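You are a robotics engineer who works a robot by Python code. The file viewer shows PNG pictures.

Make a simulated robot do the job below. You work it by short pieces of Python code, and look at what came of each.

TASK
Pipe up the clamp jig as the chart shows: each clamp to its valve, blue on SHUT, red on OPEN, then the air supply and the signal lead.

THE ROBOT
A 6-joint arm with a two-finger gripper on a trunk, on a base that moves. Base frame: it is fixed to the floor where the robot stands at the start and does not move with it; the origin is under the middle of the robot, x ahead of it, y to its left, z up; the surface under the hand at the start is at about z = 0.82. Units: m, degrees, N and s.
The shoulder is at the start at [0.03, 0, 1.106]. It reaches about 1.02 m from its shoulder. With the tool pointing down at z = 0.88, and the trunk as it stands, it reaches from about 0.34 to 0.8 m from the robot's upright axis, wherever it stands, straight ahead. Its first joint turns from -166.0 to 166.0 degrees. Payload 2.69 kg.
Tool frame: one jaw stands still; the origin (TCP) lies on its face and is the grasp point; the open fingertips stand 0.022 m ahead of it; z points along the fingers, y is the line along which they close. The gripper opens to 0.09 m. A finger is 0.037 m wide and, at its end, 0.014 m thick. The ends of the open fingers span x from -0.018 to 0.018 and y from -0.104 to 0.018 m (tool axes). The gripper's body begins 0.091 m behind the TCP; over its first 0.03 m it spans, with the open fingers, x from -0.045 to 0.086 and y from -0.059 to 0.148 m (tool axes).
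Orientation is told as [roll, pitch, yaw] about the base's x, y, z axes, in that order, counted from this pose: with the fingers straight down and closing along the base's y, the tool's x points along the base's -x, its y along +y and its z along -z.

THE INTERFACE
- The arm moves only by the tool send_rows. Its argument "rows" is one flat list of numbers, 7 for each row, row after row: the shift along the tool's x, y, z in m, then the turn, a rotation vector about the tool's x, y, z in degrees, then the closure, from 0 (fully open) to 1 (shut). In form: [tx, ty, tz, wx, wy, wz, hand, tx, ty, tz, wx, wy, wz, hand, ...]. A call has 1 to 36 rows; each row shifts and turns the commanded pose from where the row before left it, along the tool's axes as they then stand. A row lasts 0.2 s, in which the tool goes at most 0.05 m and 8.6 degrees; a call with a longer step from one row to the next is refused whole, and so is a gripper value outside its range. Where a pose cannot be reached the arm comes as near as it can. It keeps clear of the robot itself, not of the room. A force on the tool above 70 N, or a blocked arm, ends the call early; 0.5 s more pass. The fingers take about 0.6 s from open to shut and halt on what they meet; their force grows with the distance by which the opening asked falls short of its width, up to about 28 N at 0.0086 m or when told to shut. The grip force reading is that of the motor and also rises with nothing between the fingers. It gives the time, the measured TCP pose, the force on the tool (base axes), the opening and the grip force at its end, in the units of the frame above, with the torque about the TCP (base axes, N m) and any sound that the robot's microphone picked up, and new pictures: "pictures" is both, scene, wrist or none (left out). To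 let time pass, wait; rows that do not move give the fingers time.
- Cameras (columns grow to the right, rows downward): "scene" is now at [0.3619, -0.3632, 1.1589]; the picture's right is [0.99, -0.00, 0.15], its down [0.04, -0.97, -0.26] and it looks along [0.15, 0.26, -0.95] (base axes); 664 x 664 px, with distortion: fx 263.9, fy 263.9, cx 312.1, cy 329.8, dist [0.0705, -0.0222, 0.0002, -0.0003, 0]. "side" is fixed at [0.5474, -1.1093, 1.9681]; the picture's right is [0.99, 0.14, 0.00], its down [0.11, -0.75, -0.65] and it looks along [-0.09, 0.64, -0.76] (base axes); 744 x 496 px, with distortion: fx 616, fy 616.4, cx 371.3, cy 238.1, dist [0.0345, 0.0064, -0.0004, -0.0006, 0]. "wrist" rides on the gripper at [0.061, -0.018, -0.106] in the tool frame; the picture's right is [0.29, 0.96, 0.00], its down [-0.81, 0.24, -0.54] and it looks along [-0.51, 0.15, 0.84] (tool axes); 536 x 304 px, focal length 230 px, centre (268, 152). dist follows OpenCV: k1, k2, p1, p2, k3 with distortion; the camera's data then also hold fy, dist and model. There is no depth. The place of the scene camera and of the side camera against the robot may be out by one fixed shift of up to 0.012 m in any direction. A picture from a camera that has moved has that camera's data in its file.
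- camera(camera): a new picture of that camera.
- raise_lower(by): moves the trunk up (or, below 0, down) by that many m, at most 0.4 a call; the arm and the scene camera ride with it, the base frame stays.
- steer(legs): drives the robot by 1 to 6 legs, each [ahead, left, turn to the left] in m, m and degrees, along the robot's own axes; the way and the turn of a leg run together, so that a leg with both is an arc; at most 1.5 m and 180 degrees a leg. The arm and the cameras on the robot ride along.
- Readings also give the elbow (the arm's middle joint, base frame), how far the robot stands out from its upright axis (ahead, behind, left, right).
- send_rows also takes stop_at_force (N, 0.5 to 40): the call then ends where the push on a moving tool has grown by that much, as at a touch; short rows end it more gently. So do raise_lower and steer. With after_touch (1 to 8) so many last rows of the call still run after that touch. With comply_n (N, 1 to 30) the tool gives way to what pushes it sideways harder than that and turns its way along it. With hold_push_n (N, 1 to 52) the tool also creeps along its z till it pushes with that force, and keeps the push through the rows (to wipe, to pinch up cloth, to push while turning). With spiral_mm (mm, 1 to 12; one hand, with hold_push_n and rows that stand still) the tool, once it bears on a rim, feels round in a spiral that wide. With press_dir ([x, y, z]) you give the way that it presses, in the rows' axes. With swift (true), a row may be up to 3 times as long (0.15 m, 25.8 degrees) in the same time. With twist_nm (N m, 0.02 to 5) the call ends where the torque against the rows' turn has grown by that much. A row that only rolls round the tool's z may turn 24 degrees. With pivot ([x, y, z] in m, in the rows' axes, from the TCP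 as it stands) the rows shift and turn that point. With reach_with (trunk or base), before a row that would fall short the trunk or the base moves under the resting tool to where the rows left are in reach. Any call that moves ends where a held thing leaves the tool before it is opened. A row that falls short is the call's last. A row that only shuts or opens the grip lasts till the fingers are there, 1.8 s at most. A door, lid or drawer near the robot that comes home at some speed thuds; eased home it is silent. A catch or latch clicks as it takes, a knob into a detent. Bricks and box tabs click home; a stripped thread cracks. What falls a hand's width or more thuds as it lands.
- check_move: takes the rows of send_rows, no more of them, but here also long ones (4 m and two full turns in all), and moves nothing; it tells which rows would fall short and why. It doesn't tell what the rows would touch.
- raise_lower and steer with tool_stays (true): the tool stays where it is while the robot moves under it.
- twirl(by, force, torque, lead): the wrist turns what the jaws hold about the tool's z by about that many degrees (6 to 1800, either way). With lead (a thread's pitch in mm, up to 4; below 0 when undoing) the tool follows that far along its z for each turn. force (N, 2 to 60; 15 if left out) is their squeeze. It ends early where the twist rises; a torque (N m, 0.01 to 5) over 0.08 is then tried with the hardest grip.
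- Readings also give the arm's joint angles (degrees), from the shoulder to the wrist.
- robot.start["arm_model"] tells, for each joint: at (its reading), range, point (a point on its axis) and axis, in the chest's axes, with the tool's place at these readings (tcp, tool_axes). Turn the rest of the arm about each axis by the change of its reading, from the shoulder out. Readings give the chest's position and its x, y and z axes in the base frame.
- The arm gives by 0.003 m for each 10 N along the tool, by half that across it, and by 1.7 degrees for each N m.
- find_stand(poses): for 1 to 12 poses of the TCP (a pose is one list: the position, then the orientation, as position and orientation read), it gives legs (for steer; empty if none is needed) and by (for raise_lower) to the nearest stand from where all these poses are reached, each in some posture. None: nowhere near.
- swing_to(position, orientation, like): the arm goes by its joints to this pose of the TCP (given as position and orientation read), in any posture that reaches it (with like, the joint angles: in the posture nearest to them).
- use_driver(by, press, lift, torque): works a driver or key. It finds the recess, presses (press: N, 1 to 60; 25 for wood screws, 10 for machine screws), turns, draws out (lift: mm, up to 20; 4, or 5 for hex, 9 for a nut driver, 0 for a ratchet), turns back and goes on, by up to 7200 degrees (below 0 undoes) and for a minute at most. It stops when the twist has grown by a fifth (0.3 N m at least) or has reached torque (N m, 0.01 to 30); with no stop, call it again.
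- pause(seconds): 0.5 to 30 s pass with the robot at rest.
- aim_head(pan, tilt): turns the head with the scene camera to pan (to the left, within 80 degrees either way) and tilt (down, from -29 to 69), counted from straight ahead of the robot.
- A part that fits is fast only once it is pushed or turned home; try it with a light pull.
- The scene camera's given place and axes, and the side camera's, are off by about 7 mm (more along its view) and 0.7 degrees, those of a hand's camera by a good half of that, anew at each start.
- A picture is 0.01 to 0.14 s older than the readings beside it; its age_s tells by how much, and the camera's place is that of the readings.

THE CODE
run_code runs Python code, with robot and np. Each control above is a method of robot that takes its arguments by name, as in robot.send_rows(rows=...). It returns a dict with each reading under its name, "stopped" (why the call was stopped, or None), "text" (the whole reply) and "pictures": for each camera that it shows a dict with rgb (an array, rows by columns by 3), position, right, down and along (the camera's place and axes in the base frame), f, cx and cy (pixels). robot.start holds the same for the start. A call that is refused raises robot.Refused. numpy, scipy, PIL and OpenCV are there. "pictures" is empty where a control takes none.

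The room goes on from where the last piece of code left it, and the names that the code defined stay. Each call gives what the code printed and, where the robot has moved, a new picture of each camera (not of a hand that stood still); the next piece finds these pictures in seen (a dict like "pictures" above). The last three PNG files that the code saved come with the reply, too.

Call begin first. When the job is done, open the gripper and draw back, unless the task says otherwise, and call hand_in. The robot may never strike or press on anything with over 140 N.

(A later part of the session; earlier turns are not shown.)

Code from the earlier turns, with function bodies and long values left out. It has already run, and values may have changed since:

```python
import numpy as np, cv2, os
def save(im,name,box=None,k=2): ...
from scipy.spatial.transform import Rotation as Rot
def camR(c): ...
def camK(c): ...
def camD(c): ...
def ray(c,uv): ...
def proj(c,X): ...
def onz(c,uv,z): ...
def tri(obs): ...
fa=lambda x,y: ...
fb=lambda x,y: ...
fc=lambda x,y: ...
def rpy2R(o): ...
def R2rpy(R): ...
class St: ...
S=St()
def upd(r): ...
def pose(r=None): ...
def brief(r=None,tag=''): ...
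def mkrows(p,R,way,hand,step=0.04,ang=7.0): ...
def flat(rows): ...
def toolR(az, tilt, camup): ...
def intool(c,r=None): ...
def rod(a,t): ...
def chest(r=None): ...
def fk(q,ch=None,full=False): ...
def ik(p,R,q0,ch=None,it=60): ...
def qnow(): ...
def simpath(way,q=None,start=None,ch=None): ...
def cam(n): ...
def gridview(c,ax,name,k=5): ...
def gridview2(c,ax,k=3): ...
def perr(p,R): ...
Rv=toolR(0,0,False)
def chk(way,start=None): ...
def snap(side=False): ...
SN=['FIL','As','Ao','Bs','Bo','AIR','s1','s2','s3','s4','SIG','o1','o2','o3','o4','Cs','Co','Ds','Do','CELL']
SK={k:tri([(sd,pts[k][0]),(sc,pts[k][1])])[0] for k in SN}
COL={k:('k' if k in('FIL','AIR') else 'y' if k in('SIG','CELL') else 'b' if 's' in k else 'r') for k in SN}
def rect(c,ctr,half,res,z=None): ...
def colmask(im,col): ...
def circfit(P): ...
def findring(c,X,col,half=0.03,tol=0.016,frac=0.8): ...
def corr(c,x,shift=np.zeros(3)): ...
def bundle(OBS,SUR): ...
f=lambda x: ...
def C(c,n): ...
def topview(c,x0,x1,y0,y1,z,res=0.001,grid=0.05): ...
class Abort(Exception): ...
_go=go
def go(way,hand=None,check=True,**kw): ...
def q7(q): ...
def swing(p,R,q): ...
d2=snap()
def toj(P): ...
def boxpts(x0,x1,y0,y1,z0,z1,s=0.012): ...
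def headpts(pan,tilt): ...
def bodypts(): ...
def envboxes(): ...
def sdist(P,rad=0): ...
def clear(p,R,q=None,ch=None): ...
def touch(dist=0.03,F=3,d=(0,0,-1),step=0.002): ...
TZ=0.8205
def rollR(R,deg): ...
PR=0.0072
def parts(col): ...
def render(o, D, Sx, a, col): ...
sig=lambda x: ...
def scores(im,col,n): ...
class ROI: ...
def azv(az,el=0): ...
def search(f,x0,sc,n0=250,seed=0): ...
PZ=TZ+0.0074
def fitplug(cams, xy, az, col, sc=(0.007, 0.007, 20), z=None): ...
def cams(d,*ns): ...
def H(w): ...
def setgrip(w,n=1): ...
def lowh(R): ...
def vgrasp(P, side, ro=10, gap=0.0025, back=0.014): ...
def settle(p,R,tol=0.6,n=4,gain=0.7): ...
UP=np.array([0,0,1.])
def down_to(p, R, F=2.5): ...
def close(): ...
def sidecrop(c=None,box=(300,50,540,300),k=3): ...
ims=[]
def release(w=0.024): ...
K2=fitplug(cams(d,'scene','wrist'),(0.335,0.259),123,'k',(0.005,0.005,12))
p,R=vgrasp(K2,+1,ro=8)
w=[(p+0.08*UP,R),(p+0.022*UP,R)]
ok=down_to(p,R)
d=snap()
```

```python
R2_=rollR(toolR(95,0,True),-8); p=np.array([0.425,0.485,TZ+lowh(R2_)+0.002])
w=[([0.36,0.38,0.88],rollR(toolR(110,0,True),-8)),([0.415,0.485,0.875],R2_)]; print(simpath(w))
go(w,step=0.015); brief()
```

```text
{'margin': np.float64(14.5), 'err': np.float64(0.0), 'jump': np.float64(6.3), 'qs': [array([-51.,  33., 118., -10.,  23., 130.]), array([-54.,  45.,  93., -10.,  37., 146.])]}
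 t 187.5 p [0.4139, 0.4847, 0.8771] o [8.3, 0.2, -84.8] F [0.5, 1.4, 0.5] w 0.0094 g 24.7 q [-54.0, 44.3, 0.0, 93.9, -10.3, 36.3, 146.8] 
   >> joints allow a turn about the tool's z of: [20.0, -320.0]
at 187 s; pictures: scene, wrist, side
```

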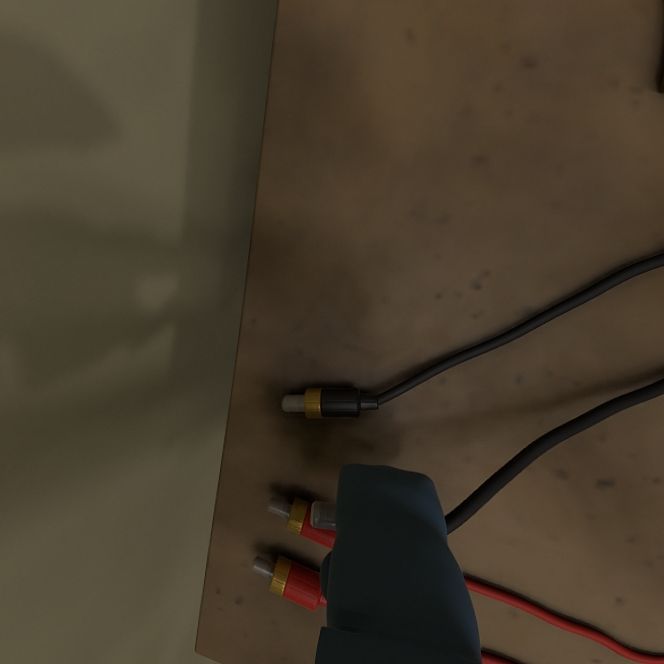

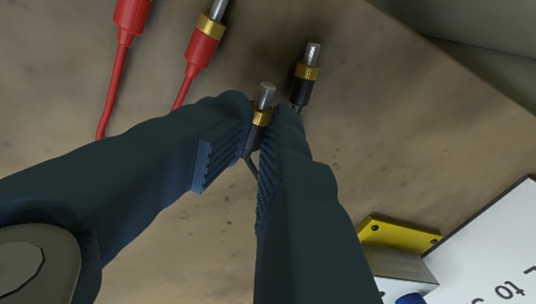

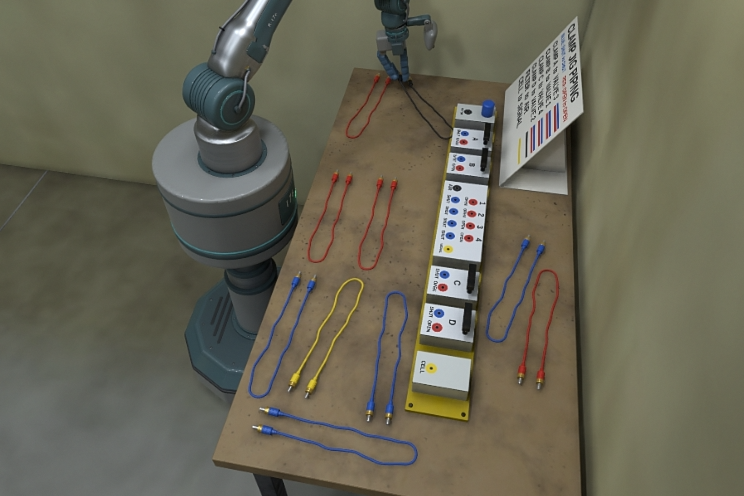

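```python
R=R2_; p=np.array([0.425,0.465,TZ+lowh(R)+0.002])
go([(p+0.02*UP,R)],step=0.01); print(settle(p+0.02*UP,R)); down_to(p,R,3); release(0.02)
go([(S.cmd[0]+0.04*UP,R)],step=0.01)
go([([0.42,0.40,0.95],R),([0.44,0.34,1.0],Rv)]); d=snap(True); brief()
save(topview(C(d['scene'],'scene'),0.26,0.64,0.18,0.58,PZ,0.0004,0.02),'a.png',None,1)
```

```text
[-0.4 -0.5  0.2]
down: dz 0.4 xy err [-1.   0.2] F [-1.2, 0.3, 0.5] True
 t 200.5 p [0.4411, 0.3422, 1.0011] o [-0.5, 0.4, 0.0] F [0.8, -0.6, 0.0] w 0.02 g 0.1 q [-39.8, 27.1, 0.0, 102.5, -0.2, 50.9, 40.1] 
   >> mean force: [-0.26, -0.15, 0.16] | joints allow a turn about the tool's z of: [130.0, -210.0]
at 201 s; pictures: scene, wrist, side, a.png
```

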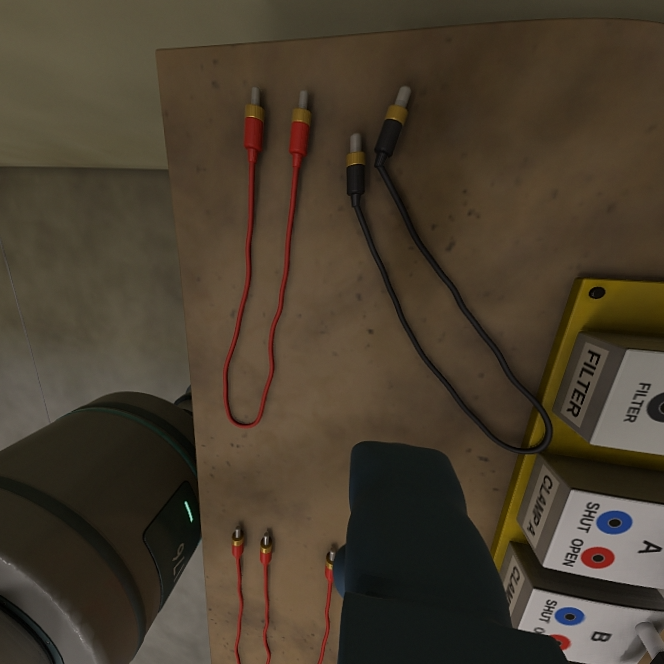

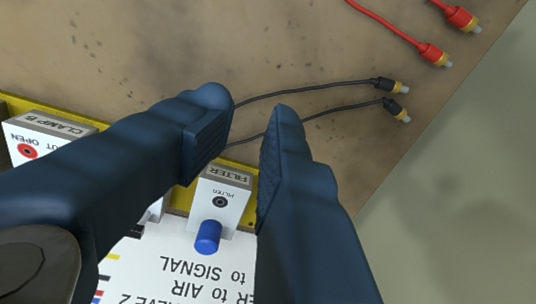

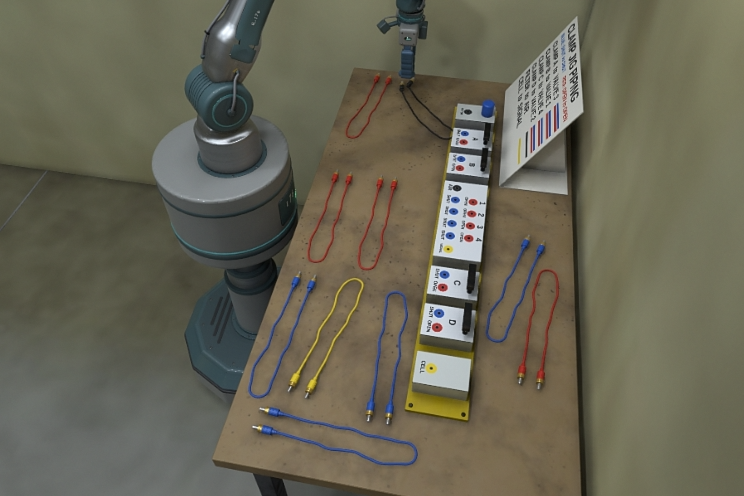

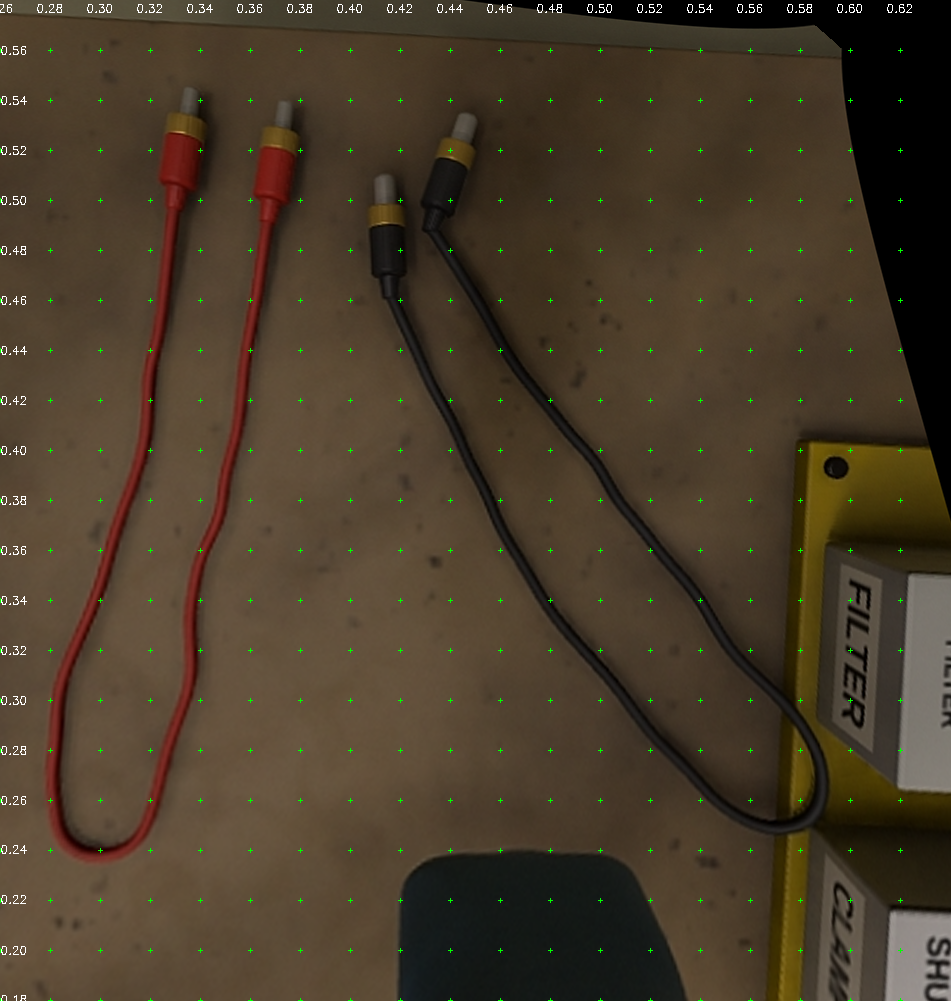

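```python
ZT=0.0055
def tgrasp(P,th=70,sT=0.022,gap=0.0018,daz=0):
    R=toolR(P['az']+daz,th,True); c=P['S']-sT*P['a']; zt=TZ+lowh(R)
    y=-(PR+gap); x=((c[2]-zt)-R[2,1]*y-R[2,2]*ZT)/R[2,0]
    return c-R@np.array([x,y,ZT]),R
def bestq(p,R,ch=None):
    az=-np.degrees(np.arctan2(p[1],p[0])); out=[]
    for q4 in(0,80,-80):
        for q6 in(0,110,-110):
            q,e=ik(p,R,[az,35,110,q4,45,q6],ch,30); q[3]=(q[3]+180)%360-180; q[5]=(q[5]+180)%360-180
            if e<1e-3 and q[4]>0: return q
    return q
R3r=fitplug(cams(d2,'scene','wrist'),(0.438,0.053),86,'r',(0.003,0.003,6)); print(R3r['S'],R3r['az'])
p,R=tgrasp(R3r); print(p,clear(p,R),bestq(p,R))
upd(robot.aim_head(pan=10,tilt=35)); print(clear(p,R),sdist(headpts(10,35)@R.T+p),sdist(headpts(10,7)@R.T+p))
Ri=toolR(-93,20,False); pi=SK['Bo']+[0.007,0.01,0.06]
w=[([0.44,0.15,0.98],toolR(86,20,True)),(p+0.08*UP,R),(p,R),(p+0.1*UP,R),([0.52,0.07,0.96],toolR(86,25,True)),(pi,Ri)]
print(simpath(w),clear(pi-0.035*UP,Ri))
```

```text
[0.439  0.067  0.8279] 86.50048594242803
[0.4466 0.0436 0.8414] (-0.0038, 'jig') [ 24.5701  57.6387 116.4451  67.0751  72.46     5.7819]
(0.0077, 'table') (0.0101, 'jig') (-0.0083, 'jig')
{'margin': np.float64(17.5), 'err': np.float64(0.0), 'jump': np.float64(9.2), 'qs': [array([ -9.,  17., 127.,  35.,  36.,  75.]), array([ 25.,  46., 121.,  65.,  75.,  12.]), array([ 25.,  58., 116.,  67.,  72.,   6.]), array([ 25.,  43., 122.,  65.,  76.,  14.]), array([  4.,  28., 115.,  38.,  44.,  61.]), array([-17.,  43.,  89., -22.,  57., 123.])]} (0.0239, 'barA')
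at 202 s; pictures: scene, wrist, side
```

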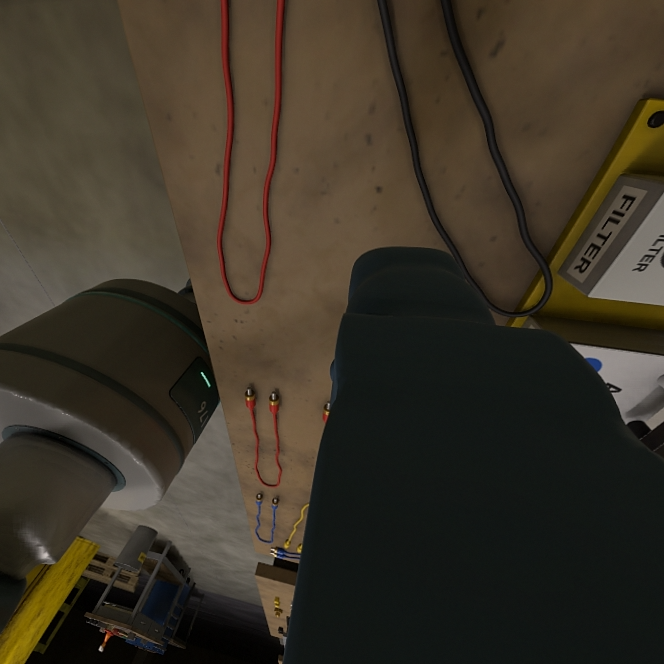

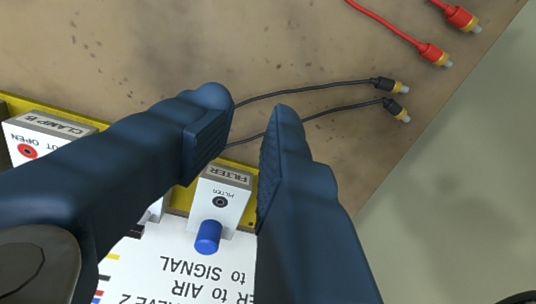

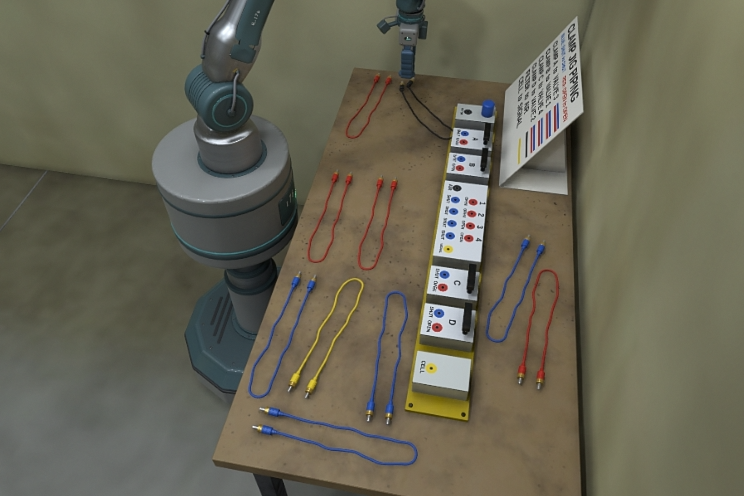

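```python
go([([0.42,0.15,0.98],toolR(86,20,True)),(p+0.09*UP,R)],hand=H(0.019))
go([(p+0.02*UP,R)],step=0.01,stop_at_force=6); print(settle(p+0.02*UP,R)); d=snap(True); brief()
Px=fitplug(cams(d,'wrist'),R3r['mid'],R3r['az'],'r',(0.004,0.004,8)); print(Px['S'],Px['az'],Px['q'])
save(np.hstack([Px['img'],cv2.resize(d['wrist']['rgb'][40:240,150:350],(440,440),interpolation=cv2.INTER_CUBIC)]),'a.png',None,1.3)
```

```text
[ 0.8 -0.3  1.2]
 t 213.1 p [0.4457, 0.0439, 0.8602] o [-0.7, 69.7, -94.3] F [0.4, 0.1, 1.1] w 0.0192 g 0.1 q [24.1, 54.1, 0.0, 118.8, 67.4, 72.3, 7.0] 
   >> mean force: [0.42, 0.07, -0.02] | joints allow a turn about the tool's z of: [160.0, -180.0]
[0.4393 0.0677 0.8279] 86.29857398591075 [0.66]
at 213 s; pictures: scene, wrist, side, a.png
```

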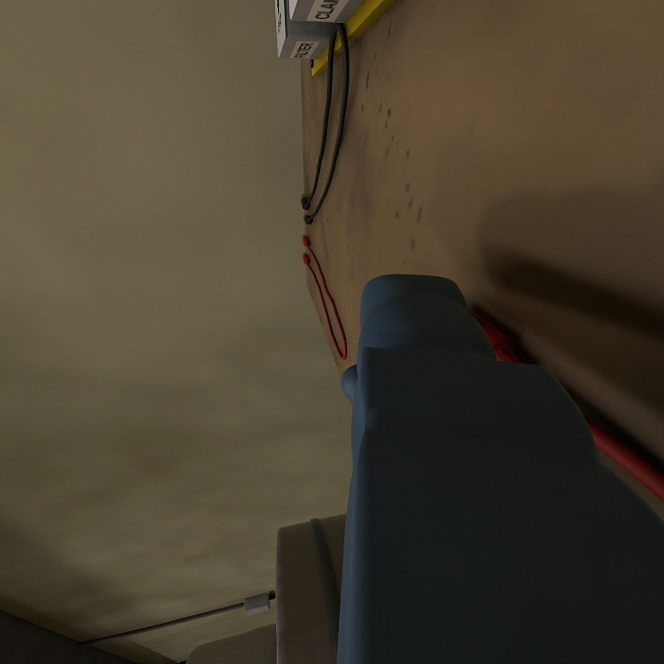

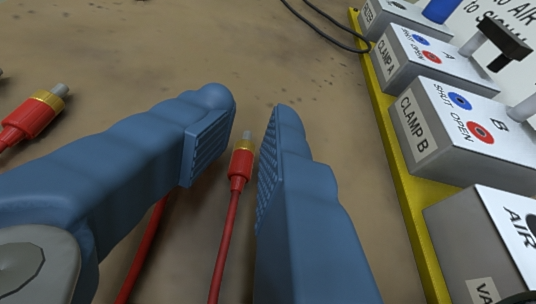

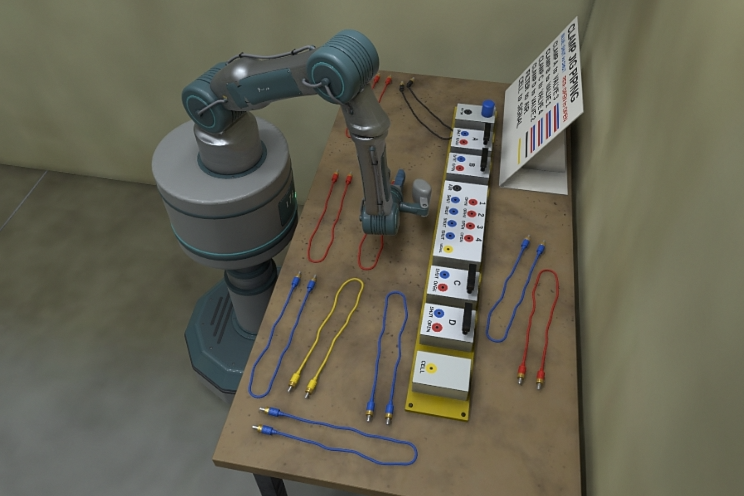

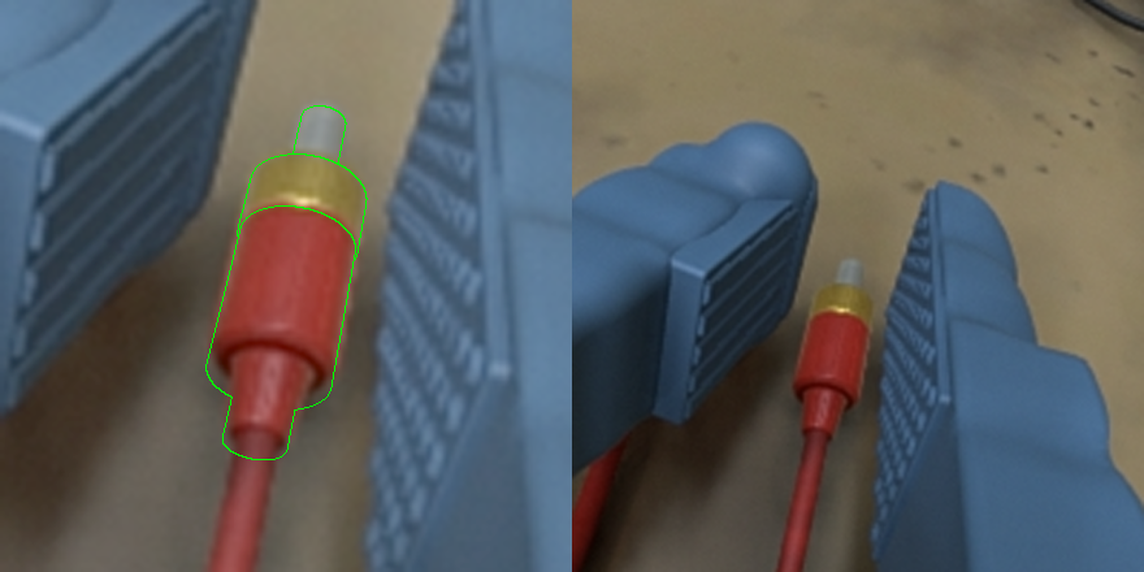

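```python
def parts(col):
    rp={'k':0.004,'y':0.0022}.get(col,0.003)
    return [(0,0.0127,rp,1),(-0.008,0,0.0075,2),(-0.0265,-0.008,0.0071,3),(-0.0355,-0.0265,0.0034,3)]
ok=down_to(p,R,3); d=snap(); brief()
if ok:
    close(); brief(); pg,Rg=pose(); e=snap()
    go([(S.cmd[0]+0.03*UP,R)],step=0.01); f=snap(); brief()
    save(np.hstack([x['wrist']['rgb'][60:220,170:330] for x in(d,e,f)]),'a.png',None,3.6)
```

```text
down: dz 0.2 xy err [-0.4 -0.5] F [0.2, -0.4, 0.8] True
 t 216.7 p [0.4468, 0.0441, 0.8416] o [-0.6, 69.7, -94.3] F [0.1, 0.5, 0.0] w 0.0192 g 0.0 q [24.0, 56.8, 0.0, 117.5, 67.9, 71.7, 5.6] 
   >> mean force: [0.75, -0.24, 0.51] | joints allow a turn about the tool's z of: [160.0, -170.0]
 t 218.4 p [0.4467, 0.0436, 0.8415] o [-1.2, 70.1, -94.8] F [0.0, -0.9, 0.5] w 0.0131 g 28.4 q [24.1, 57.0, 0.0, 117.4, 67.8, 72.0, 5.8] 
   >> mean force: [0.01, -0.1, 0.43] | joints allow a turn about the tool's z of: [160.0, -170.0]
 t 220.5 p [0.4463, 0.0442, 0.8732] o [0.2, 70.0, -93.3] F [0.3, 0.2, 0.3] w 0.0131 g 28.1 q [24.0, 52.6, 0.0, 119.5, 66.9, 72.8, 7.6] 
   >> mean force: [-0.07, -0.09, -0.04] | joints allow a turn about the tool's z of: [160.0, -180.0]
at 221 s; pictures: scene, wrist, side, a.png
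```

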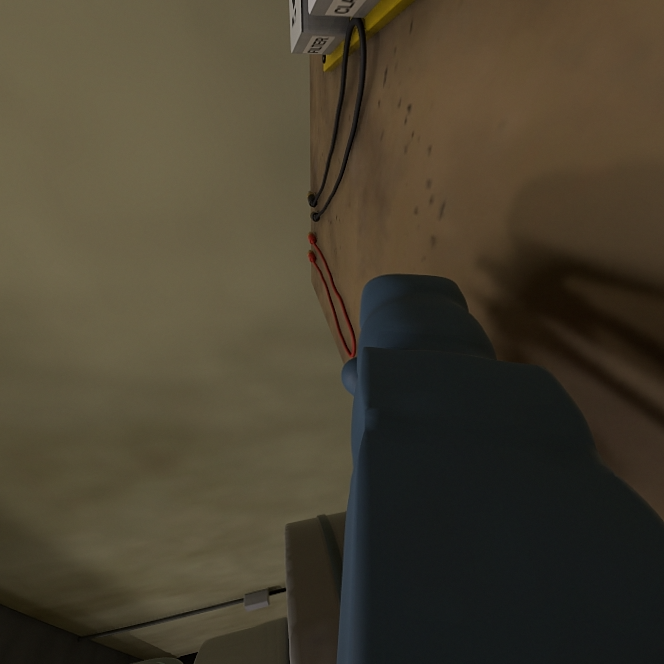

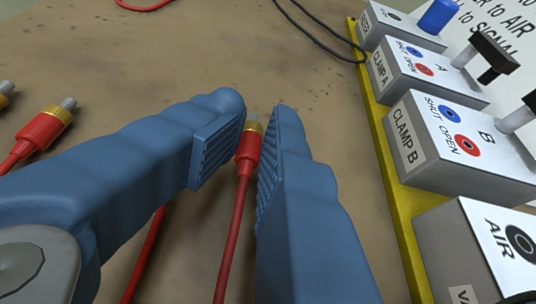

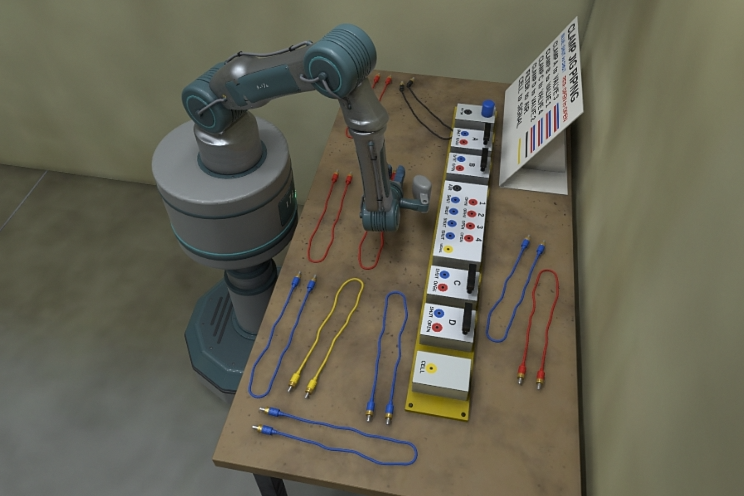

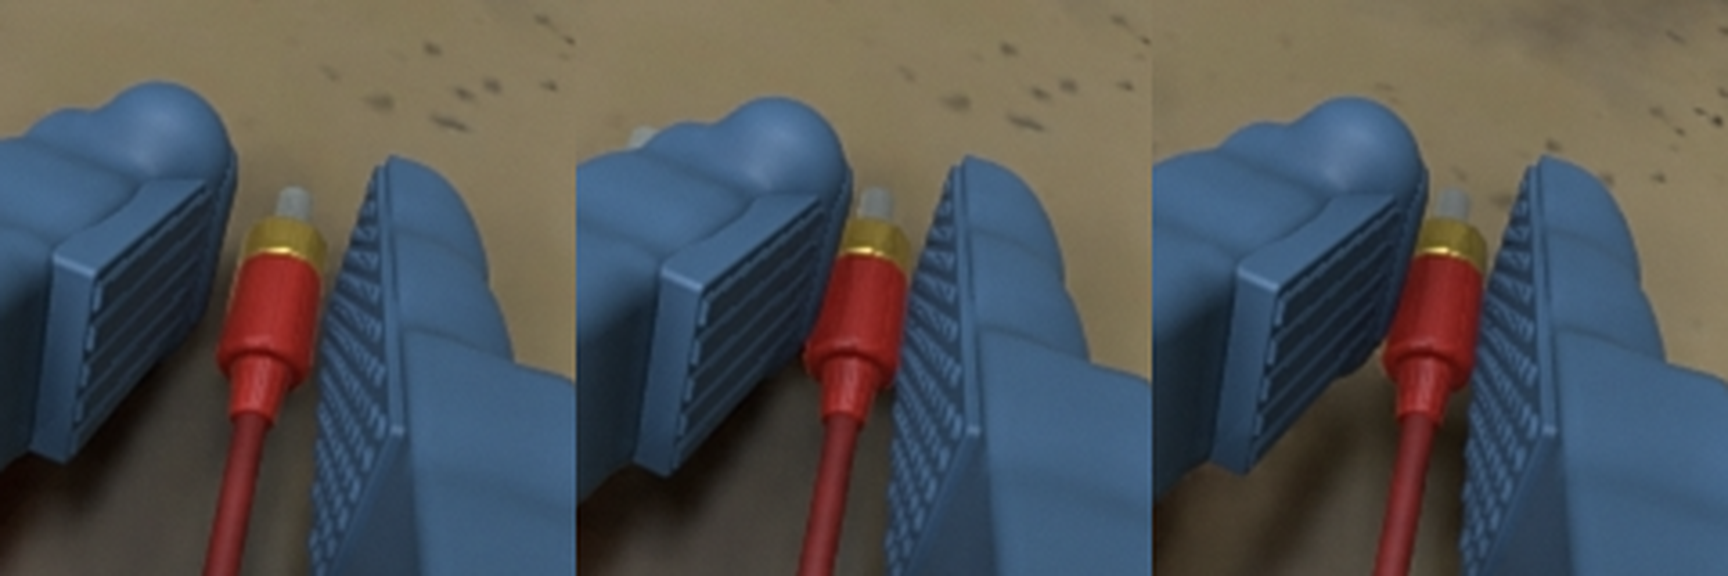

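```python
def inhand_prior(P,pg,Rg):
    Sx=Rg.T@(P['S']-pg); a=Rg.T@P['a']; return np.array([Sx[0],-0.0068,Sx[2],np.degrees(np.arctan2(a[2],a[0])),0.0])
def hS(h): return h[:3]
def ha(h): return np.array([np.cos(np.radians(h[3]))*np.cos(np.radians(h[4])),np.sin(np.radians(h[4])),np.sin(np.radians(h[3]))*np.cos(np.radians(h[4]))])
def inspose(h,X,az,hgt):
    # tool pose with the plug upright and its pin tip hgt above X
    R=toolR(az,90-h[3],False); a=R@ha(h); ax=np.cross(a,-UP); R=Rot.from_rotvec(ax).as_matrix()@R
    return X+UP*(hgt+0.0127)-R@hS(h),R
Hh=inhand_prior(Px,pg,Rg); print(Hh)
pi,Ri=inspose(Hh,SK['Bo'],-93,0.03)
ims=[]
go([([0.45,0.05,0.93],R)],step=0.015); ims.append(sidecrop(box=(300,80,520,290)))
go([([0.50,0.06,0.95],toolR(86,25,True))],step=0.015,ang=5); ims.append(sidecrop(box=(300,80,520,290)))
upd(robot.aim_head(pan=10,tilt=7))
go([(pi+0.02*UP,Ri),(pi,Ri)],step=0.015,ang=5); d=snap(True); brief(); ims.append(sidecrop(d['side'],box=(300,80,520,290)))
save(np.hstack(ims),'a.png',None,1)
```

```text
[-0.0048 -0.0068  0.0268 70.1038  0.    ]
 t 230.2 p [0.6117, 0.1018, 0.9391] o [0.2, -20.0, -93.3] F [-0.3, -0.6, -0.2] w 0.0131 g 27.6 q [-17.3, 42.1, 0.0, 89.0, -22.4, 57.9, 124.0] 
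   >> mean force: [-0.15, 0.24, -0.5] | joints allow a turn about the tool's z of: [50.0, -290.0]
at 230 s; pictures: scene, wrist, side, a.png
```

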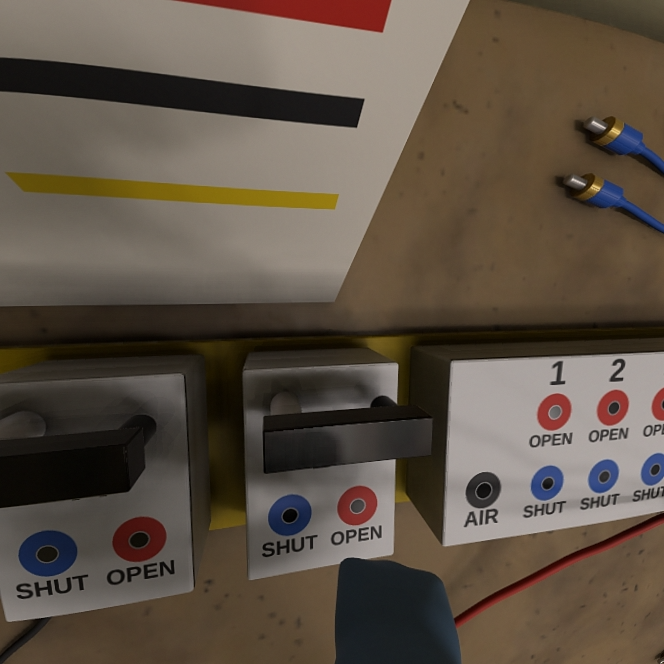

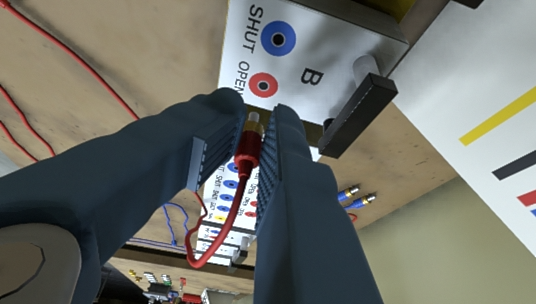

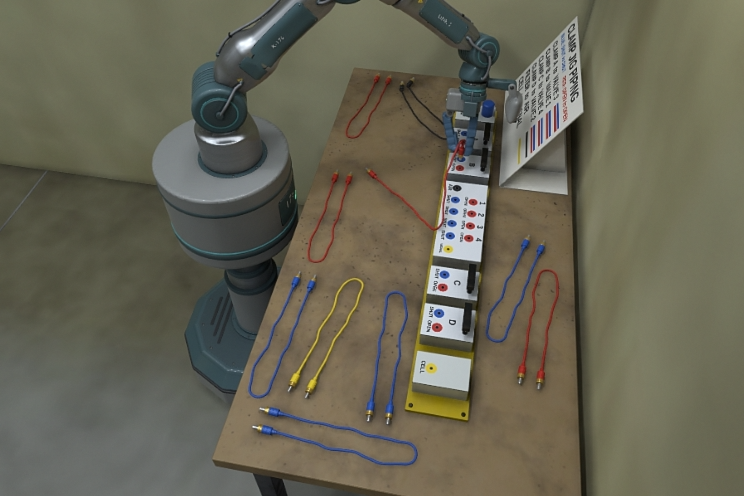

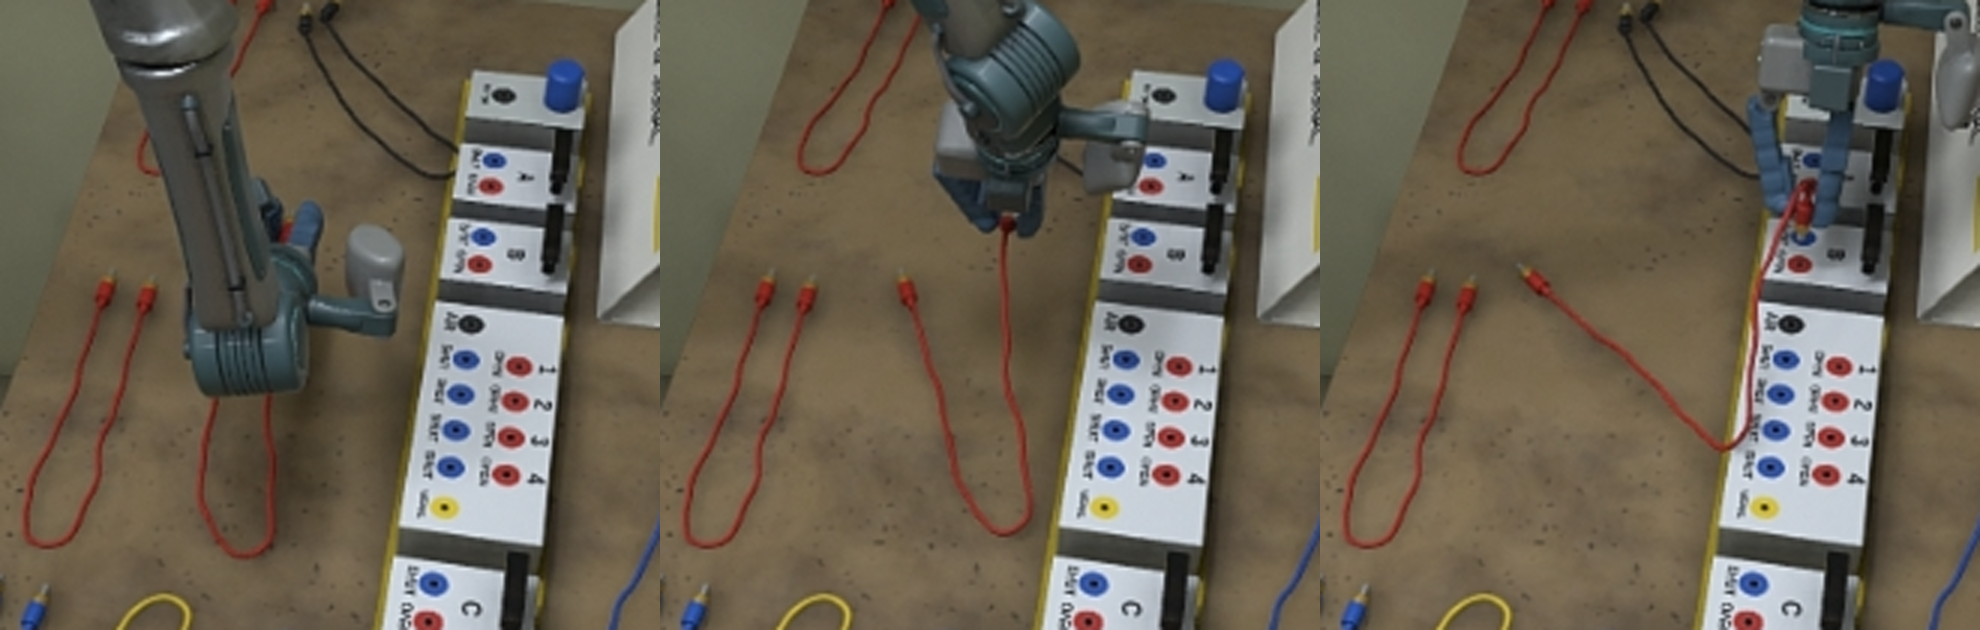

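```python
def fithand(d,h0,col,w=1.0):
    p,R=pose(d['r']); c=C(d['wrist'],'wrist'); ro=ROI(c,'wrist',p+R@(hS(h0)-0.012*ha(h0)),col,0.028)
    sg=np.array([0.001,0.0006,0.001,2.5,2.5])/w
    f=lambda h:ro.score(p+R@hS(h),R@ha(h))-12*(((h-h0)/sg)**2).sum()
    h=search(f,h0,sg*1.5,150)
    return h,ro.quality(p+R@hS(h),R@ha(h)),np.hstack([ro.show(p+R@hS(h0),R@ha(h0)),ro.show(p+R@hS(h),R@ha(h))])
def sockerr(d,keys=None):
    out={}
    for n in('wrist','scene'):
        c=C(d[n],n); e=[]
        for k in keys or SN:
            if np.linalg.norm(SK[k]-c['position'])>0.22: continue
            f=findring(c,SK[k],COL[k],half=0.022,tol=0.008)
            if f is not None: e.append((k,((f[1]-SK[k])[:2]*1000).round(1)))
        out[n]=e
    return out
h,q,im=fithand(d,Hh,'r'); print(Hh,h,q); print(sockerr(d))
pi,Ri=inspose(Hh,SK['Bo'],-93,0.004)
go([(pi,Ri)],step=0.008,stop_at_force=4); print(settle(pi,Ri)); d=snap(True); brief(); print(sockerr(d))
save(np.hstack([im,cv2.resize(d['wrist']['rgb'][50:180,190:320],(440,440),interpolation=cv2.INTER_CUBIC)]),'a.png',None,1.3)
```

```text
[-0.0048 -0.0068  0.0268 70.1038  0.    ] [-0.0057 -0.0073  0.0274 70.9579  0.3538] -0.15
{'wrist': [('Bs', array([-0.6,  0.4])), ('Bo', array([-0.6,  0.4]))], 'scene': [('As', array([ 0.2, -0.2])), ('Ao', array([0.1, 0. ])), ('Bs', array([ 0.1, -0.1])), ('Bo', array([-0.1, -0.2])), ('AIR', array([-0.1, -0.5])), ('o1', array([-0.5, -0.3]))]}
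[ 0.   0.1 -2. ]
 t 234.2 p [0.6128, 0.1021, 0.9136] o [0.2, -20.0, -93.3] F [0.1, -0.4, 0.0] w 0.0131 g 27.8 q [-17.4, 44.4, 0.0, 89.1, -23.0, 55.6, 125.3] 
   >> mean force: [-0.02, -0.19, -0.28] | joints allow a turn about the tool's z of: [40.0, -290.0]
{'wrist': [('Bs', array([0.5, 0. ]))], 'scene': [('Ao', array([-0.,  0.])), ('AIR', array([-0.3, -0.6])), ('o1', array([-0.7, -0.5]))]}
at 234 s; pictures: scene, wrist, side, a.png
```

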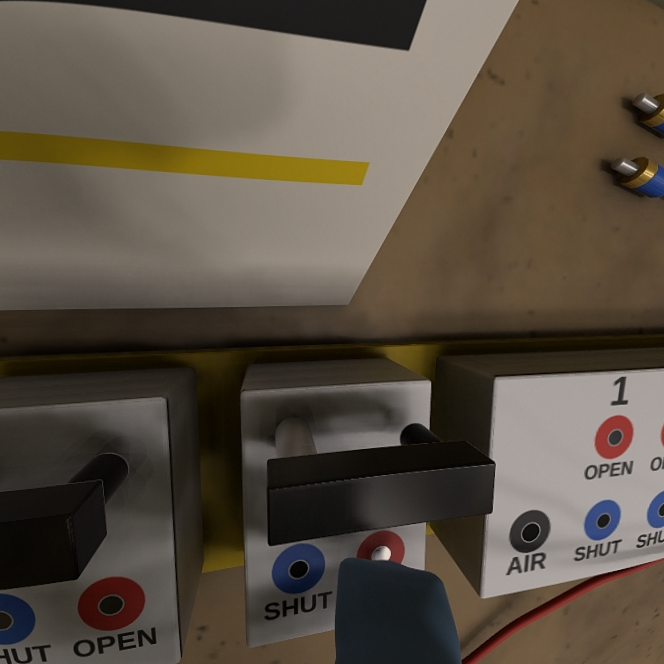

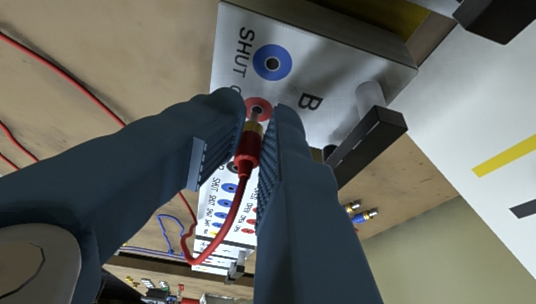

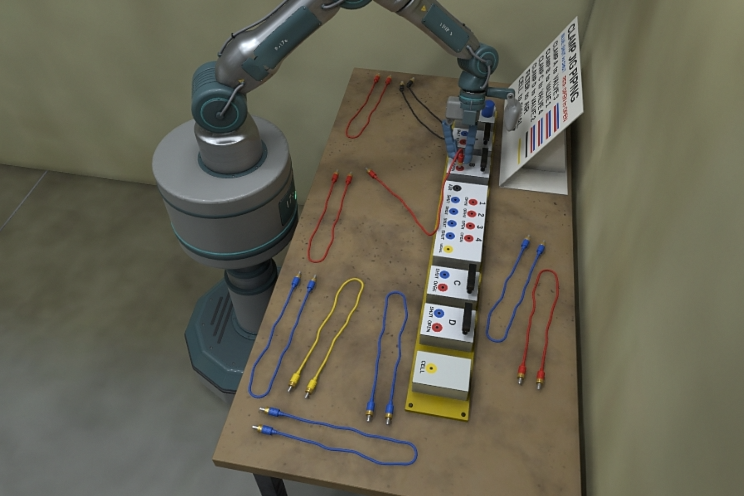

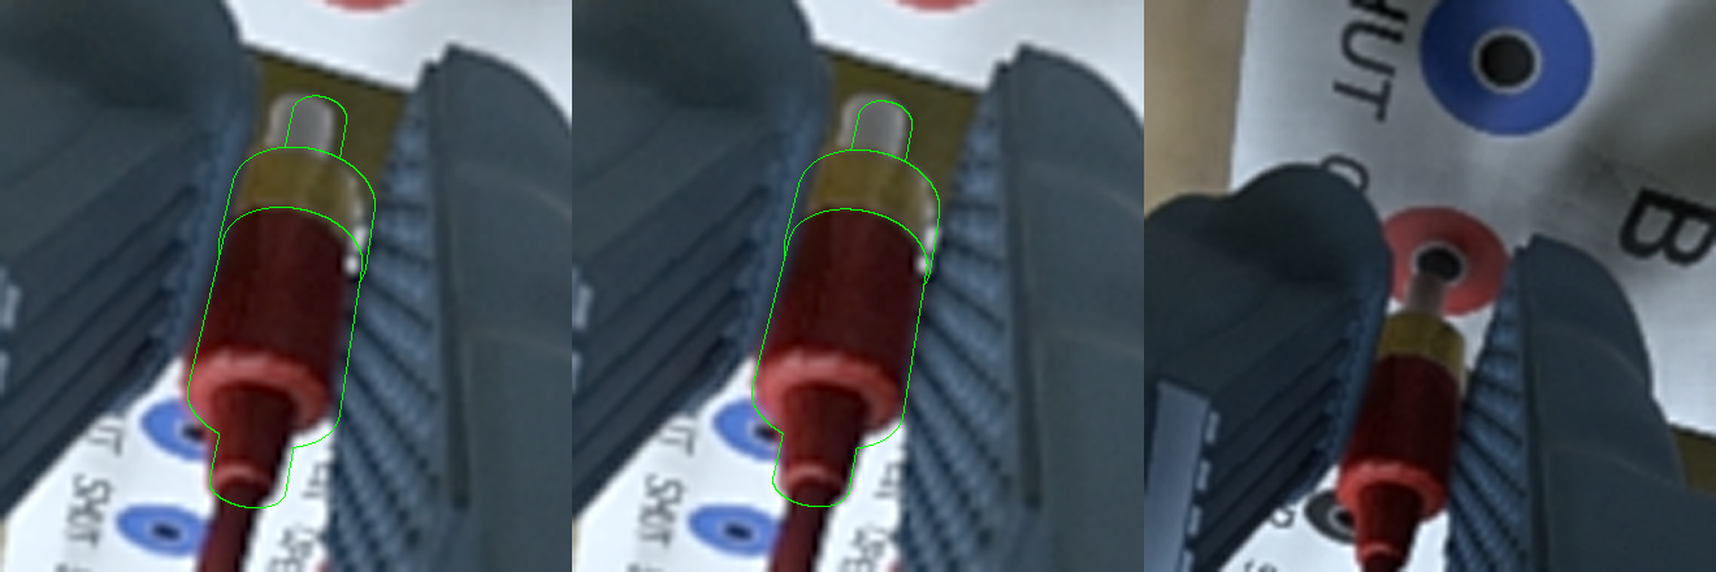

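```python
def tipinfo(h,X):
    p,R=pose(); t=p+R@(hS(h)+0.0127*ha(h)); return ((t-X)*1000).round(1)
def settle_xy(p,R,tol=0.45,n=5,gain=0.7):
    for i in range(n):
        e,w=perr(p,R); e[2]=0
        if np.linalg.norm(e)<tol: break
        _go([(S.cmd[0]+gain*e/1000,S.cmd[1])],tail=1)
    return perr(p,R)[0].round(1)
def meanF():
    for l in S.r['text'].split('\n'):
        if l.startswith('mean force'): return np.array(eval(l.split(':')[1]))
    return np.array(S.r['force'])
def extra():
    known=('clock','position','orientation','force','wrist_torque','width','gripper_force','joint angles','elbow','trunk travel','robot x','stands out','chest','head pan','joints allow','mean force')
    return ' | '.join(l for l in S.r['text'].split('\n') if not l.startswith(known))[:200]
Hh[1]=-0.0079
pi,Ri=inspose(Hh,SK['Bo'],-93,0.004); print(settle_xy(pi,Ri),tipinfo(Hh,SK['Bo']))
for i in range(8):
    r=_go([(S.cmd[0]-0.002*UP,S.cmd[1])],step=0.001,stop_at_force=5)
    print(tipinfo(Hh,SK['Bo']),r['force'],r['wrist_torque'],r['width'],extra())
    if r['stopped'] or r['force'][2]>4: break
d=snap(); print(meanF())
save(d['wrist']['rgb'],'a.png',(180,50,330,200),5)
```

```text
[ 0.  -0.4  1.2] [0.  0.4 2.8]
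[-0.1 -0.7  1.8] [-0.6, 0.3, 0.0] [0.0, 0.01, -0.02] 0.0131 
[-0.1  0.2  0.2] [0.4, -0.2, 0.0] [0.0, -0.02, -0.01] 0.0131 
[ 1.  -1.2 -0.3] [0.0, 0.1, 1.1] [0.04, -0.01, 0.0] 0.0131 
[ 0.1  0.5 -3.6] [1.4, 1.8, 1.8] [0.08, -0.01, 0.01] 0.0131 
[ 0.7  0.6 -3.4] [2.4, 2.6, 3.7] [0.03, -0.04, 0.02] 0.0131 
[-0.3  0.8 -4.9] [1.5, 2.1, 3.2] [0.06, 0.0, 0.0] 0.0131 
[ 0.8  0.6 -7.2] [-0.5, 0.8, 6.0] [-0.02, 0.02, -0.03] 0.0131 
[0.02 0.84 6.09]
at 240 s; pictures: scene, wrist, side, a.png
```

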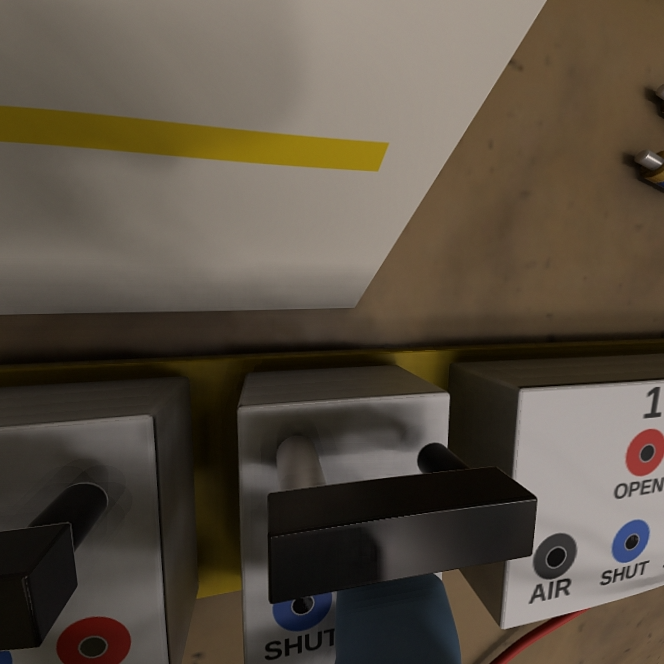

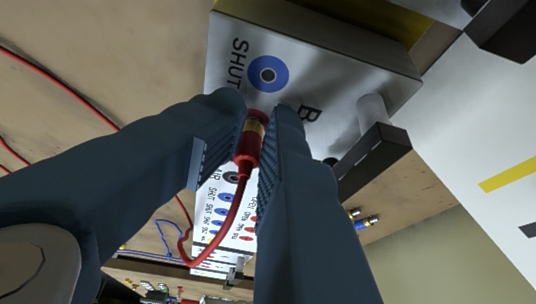

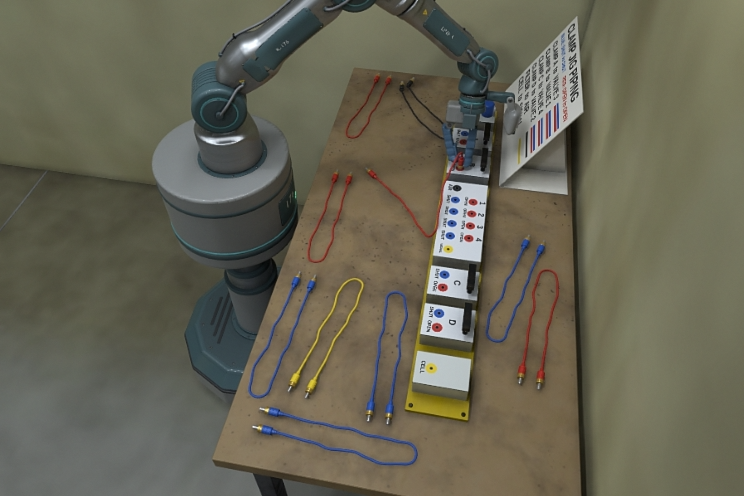

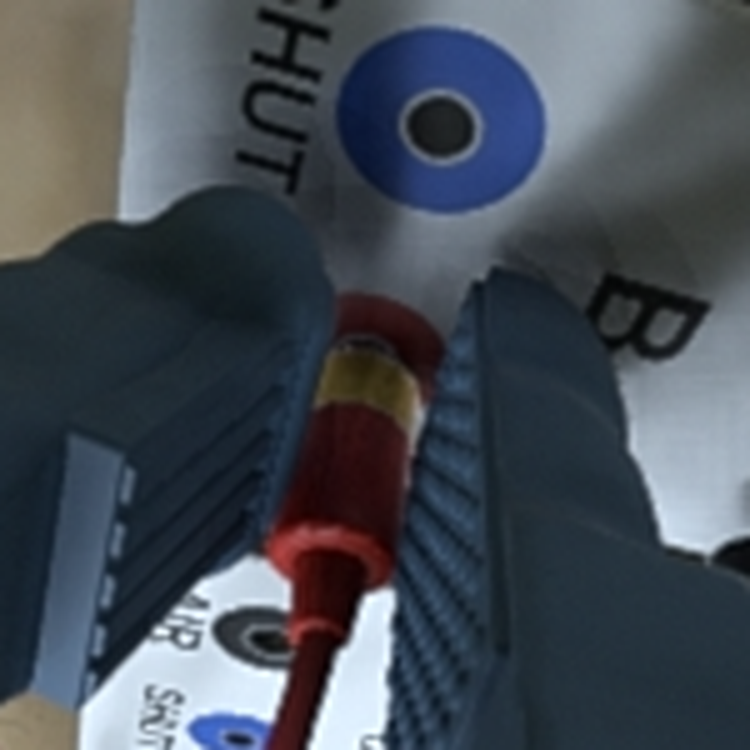

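```python
for i in range(8):
    r=_go([(S.cmd[0]-0.001*UP,S.cmd[1])],step=0.001,tail=2)
    print(tipinfo(Hh,SK['Bo']),meanF(),r['wrist_torque'],r['width'],r['orientation'],'tipclear',round((r['position'][2]-lowh(pose()[1])-0.8714)*1000,1),extra())
    if r['stopped'] or meanF()[2]>15: break
d=snap()
save(d['wrist']['rgb'],'a.png',(180,50,330,200),5)
```

```text
[ 0.8  0.6 -7.2] [-0.28  0.4   6.06] [-0.04, 0.02, 0.0] 0.0131 [0.2, -20.3, -93.2] tipclear 3.4 
[ 0.6  0.7 -7.5] [1.53 0.84 7.04] [-0.1, -0.06, 0.01] 0.0131 [0.3, -20.3, -93.2] tipclear 3.1 
[ 0.4  0.3 -8.3] [-0.05  0.41  8.77] [-0.11, 0.1, 0.02] 0.0131 [0.2, -20.2, -93.2] tipclear 2.4 
[ 0.2  0.3 -8.5] [1.57 0.08 9.45] [-0.12, 0.03, 0.01] 0.0131 [0.3, -20.2, -93.2] tipclear 2.2 
[ 0.2  0.8 -8.4] [-0.61  1.58 10.68] [-0.11, 0.08, -0.05] 0.0131 [0.2, -20.2, -93.2] tipclear 2.3 
[-0.6  0.4 -9.3] [-0.85  2.61 11.72] [-0.03, 0.09, -0.02] 0.0131 [0.2, -20.3, -93.2] tipclear 1.3 
[-0.6  0.4 -9.3] [-1.16  2.49 12.32] [0.0, 0.14, -0.06] 0.0131 [0.3, -20.3, -93.2] tipclear 1.3 
[-0.7  0.4 -9.3] [-2.16  1.7  17.42] [-0.01, 0.1, -0.02] 0.0131 [0.3, -20.2, -93.2] tipclear 1.4
at 246 s; pictures: scene, wrist, side, a.png
```

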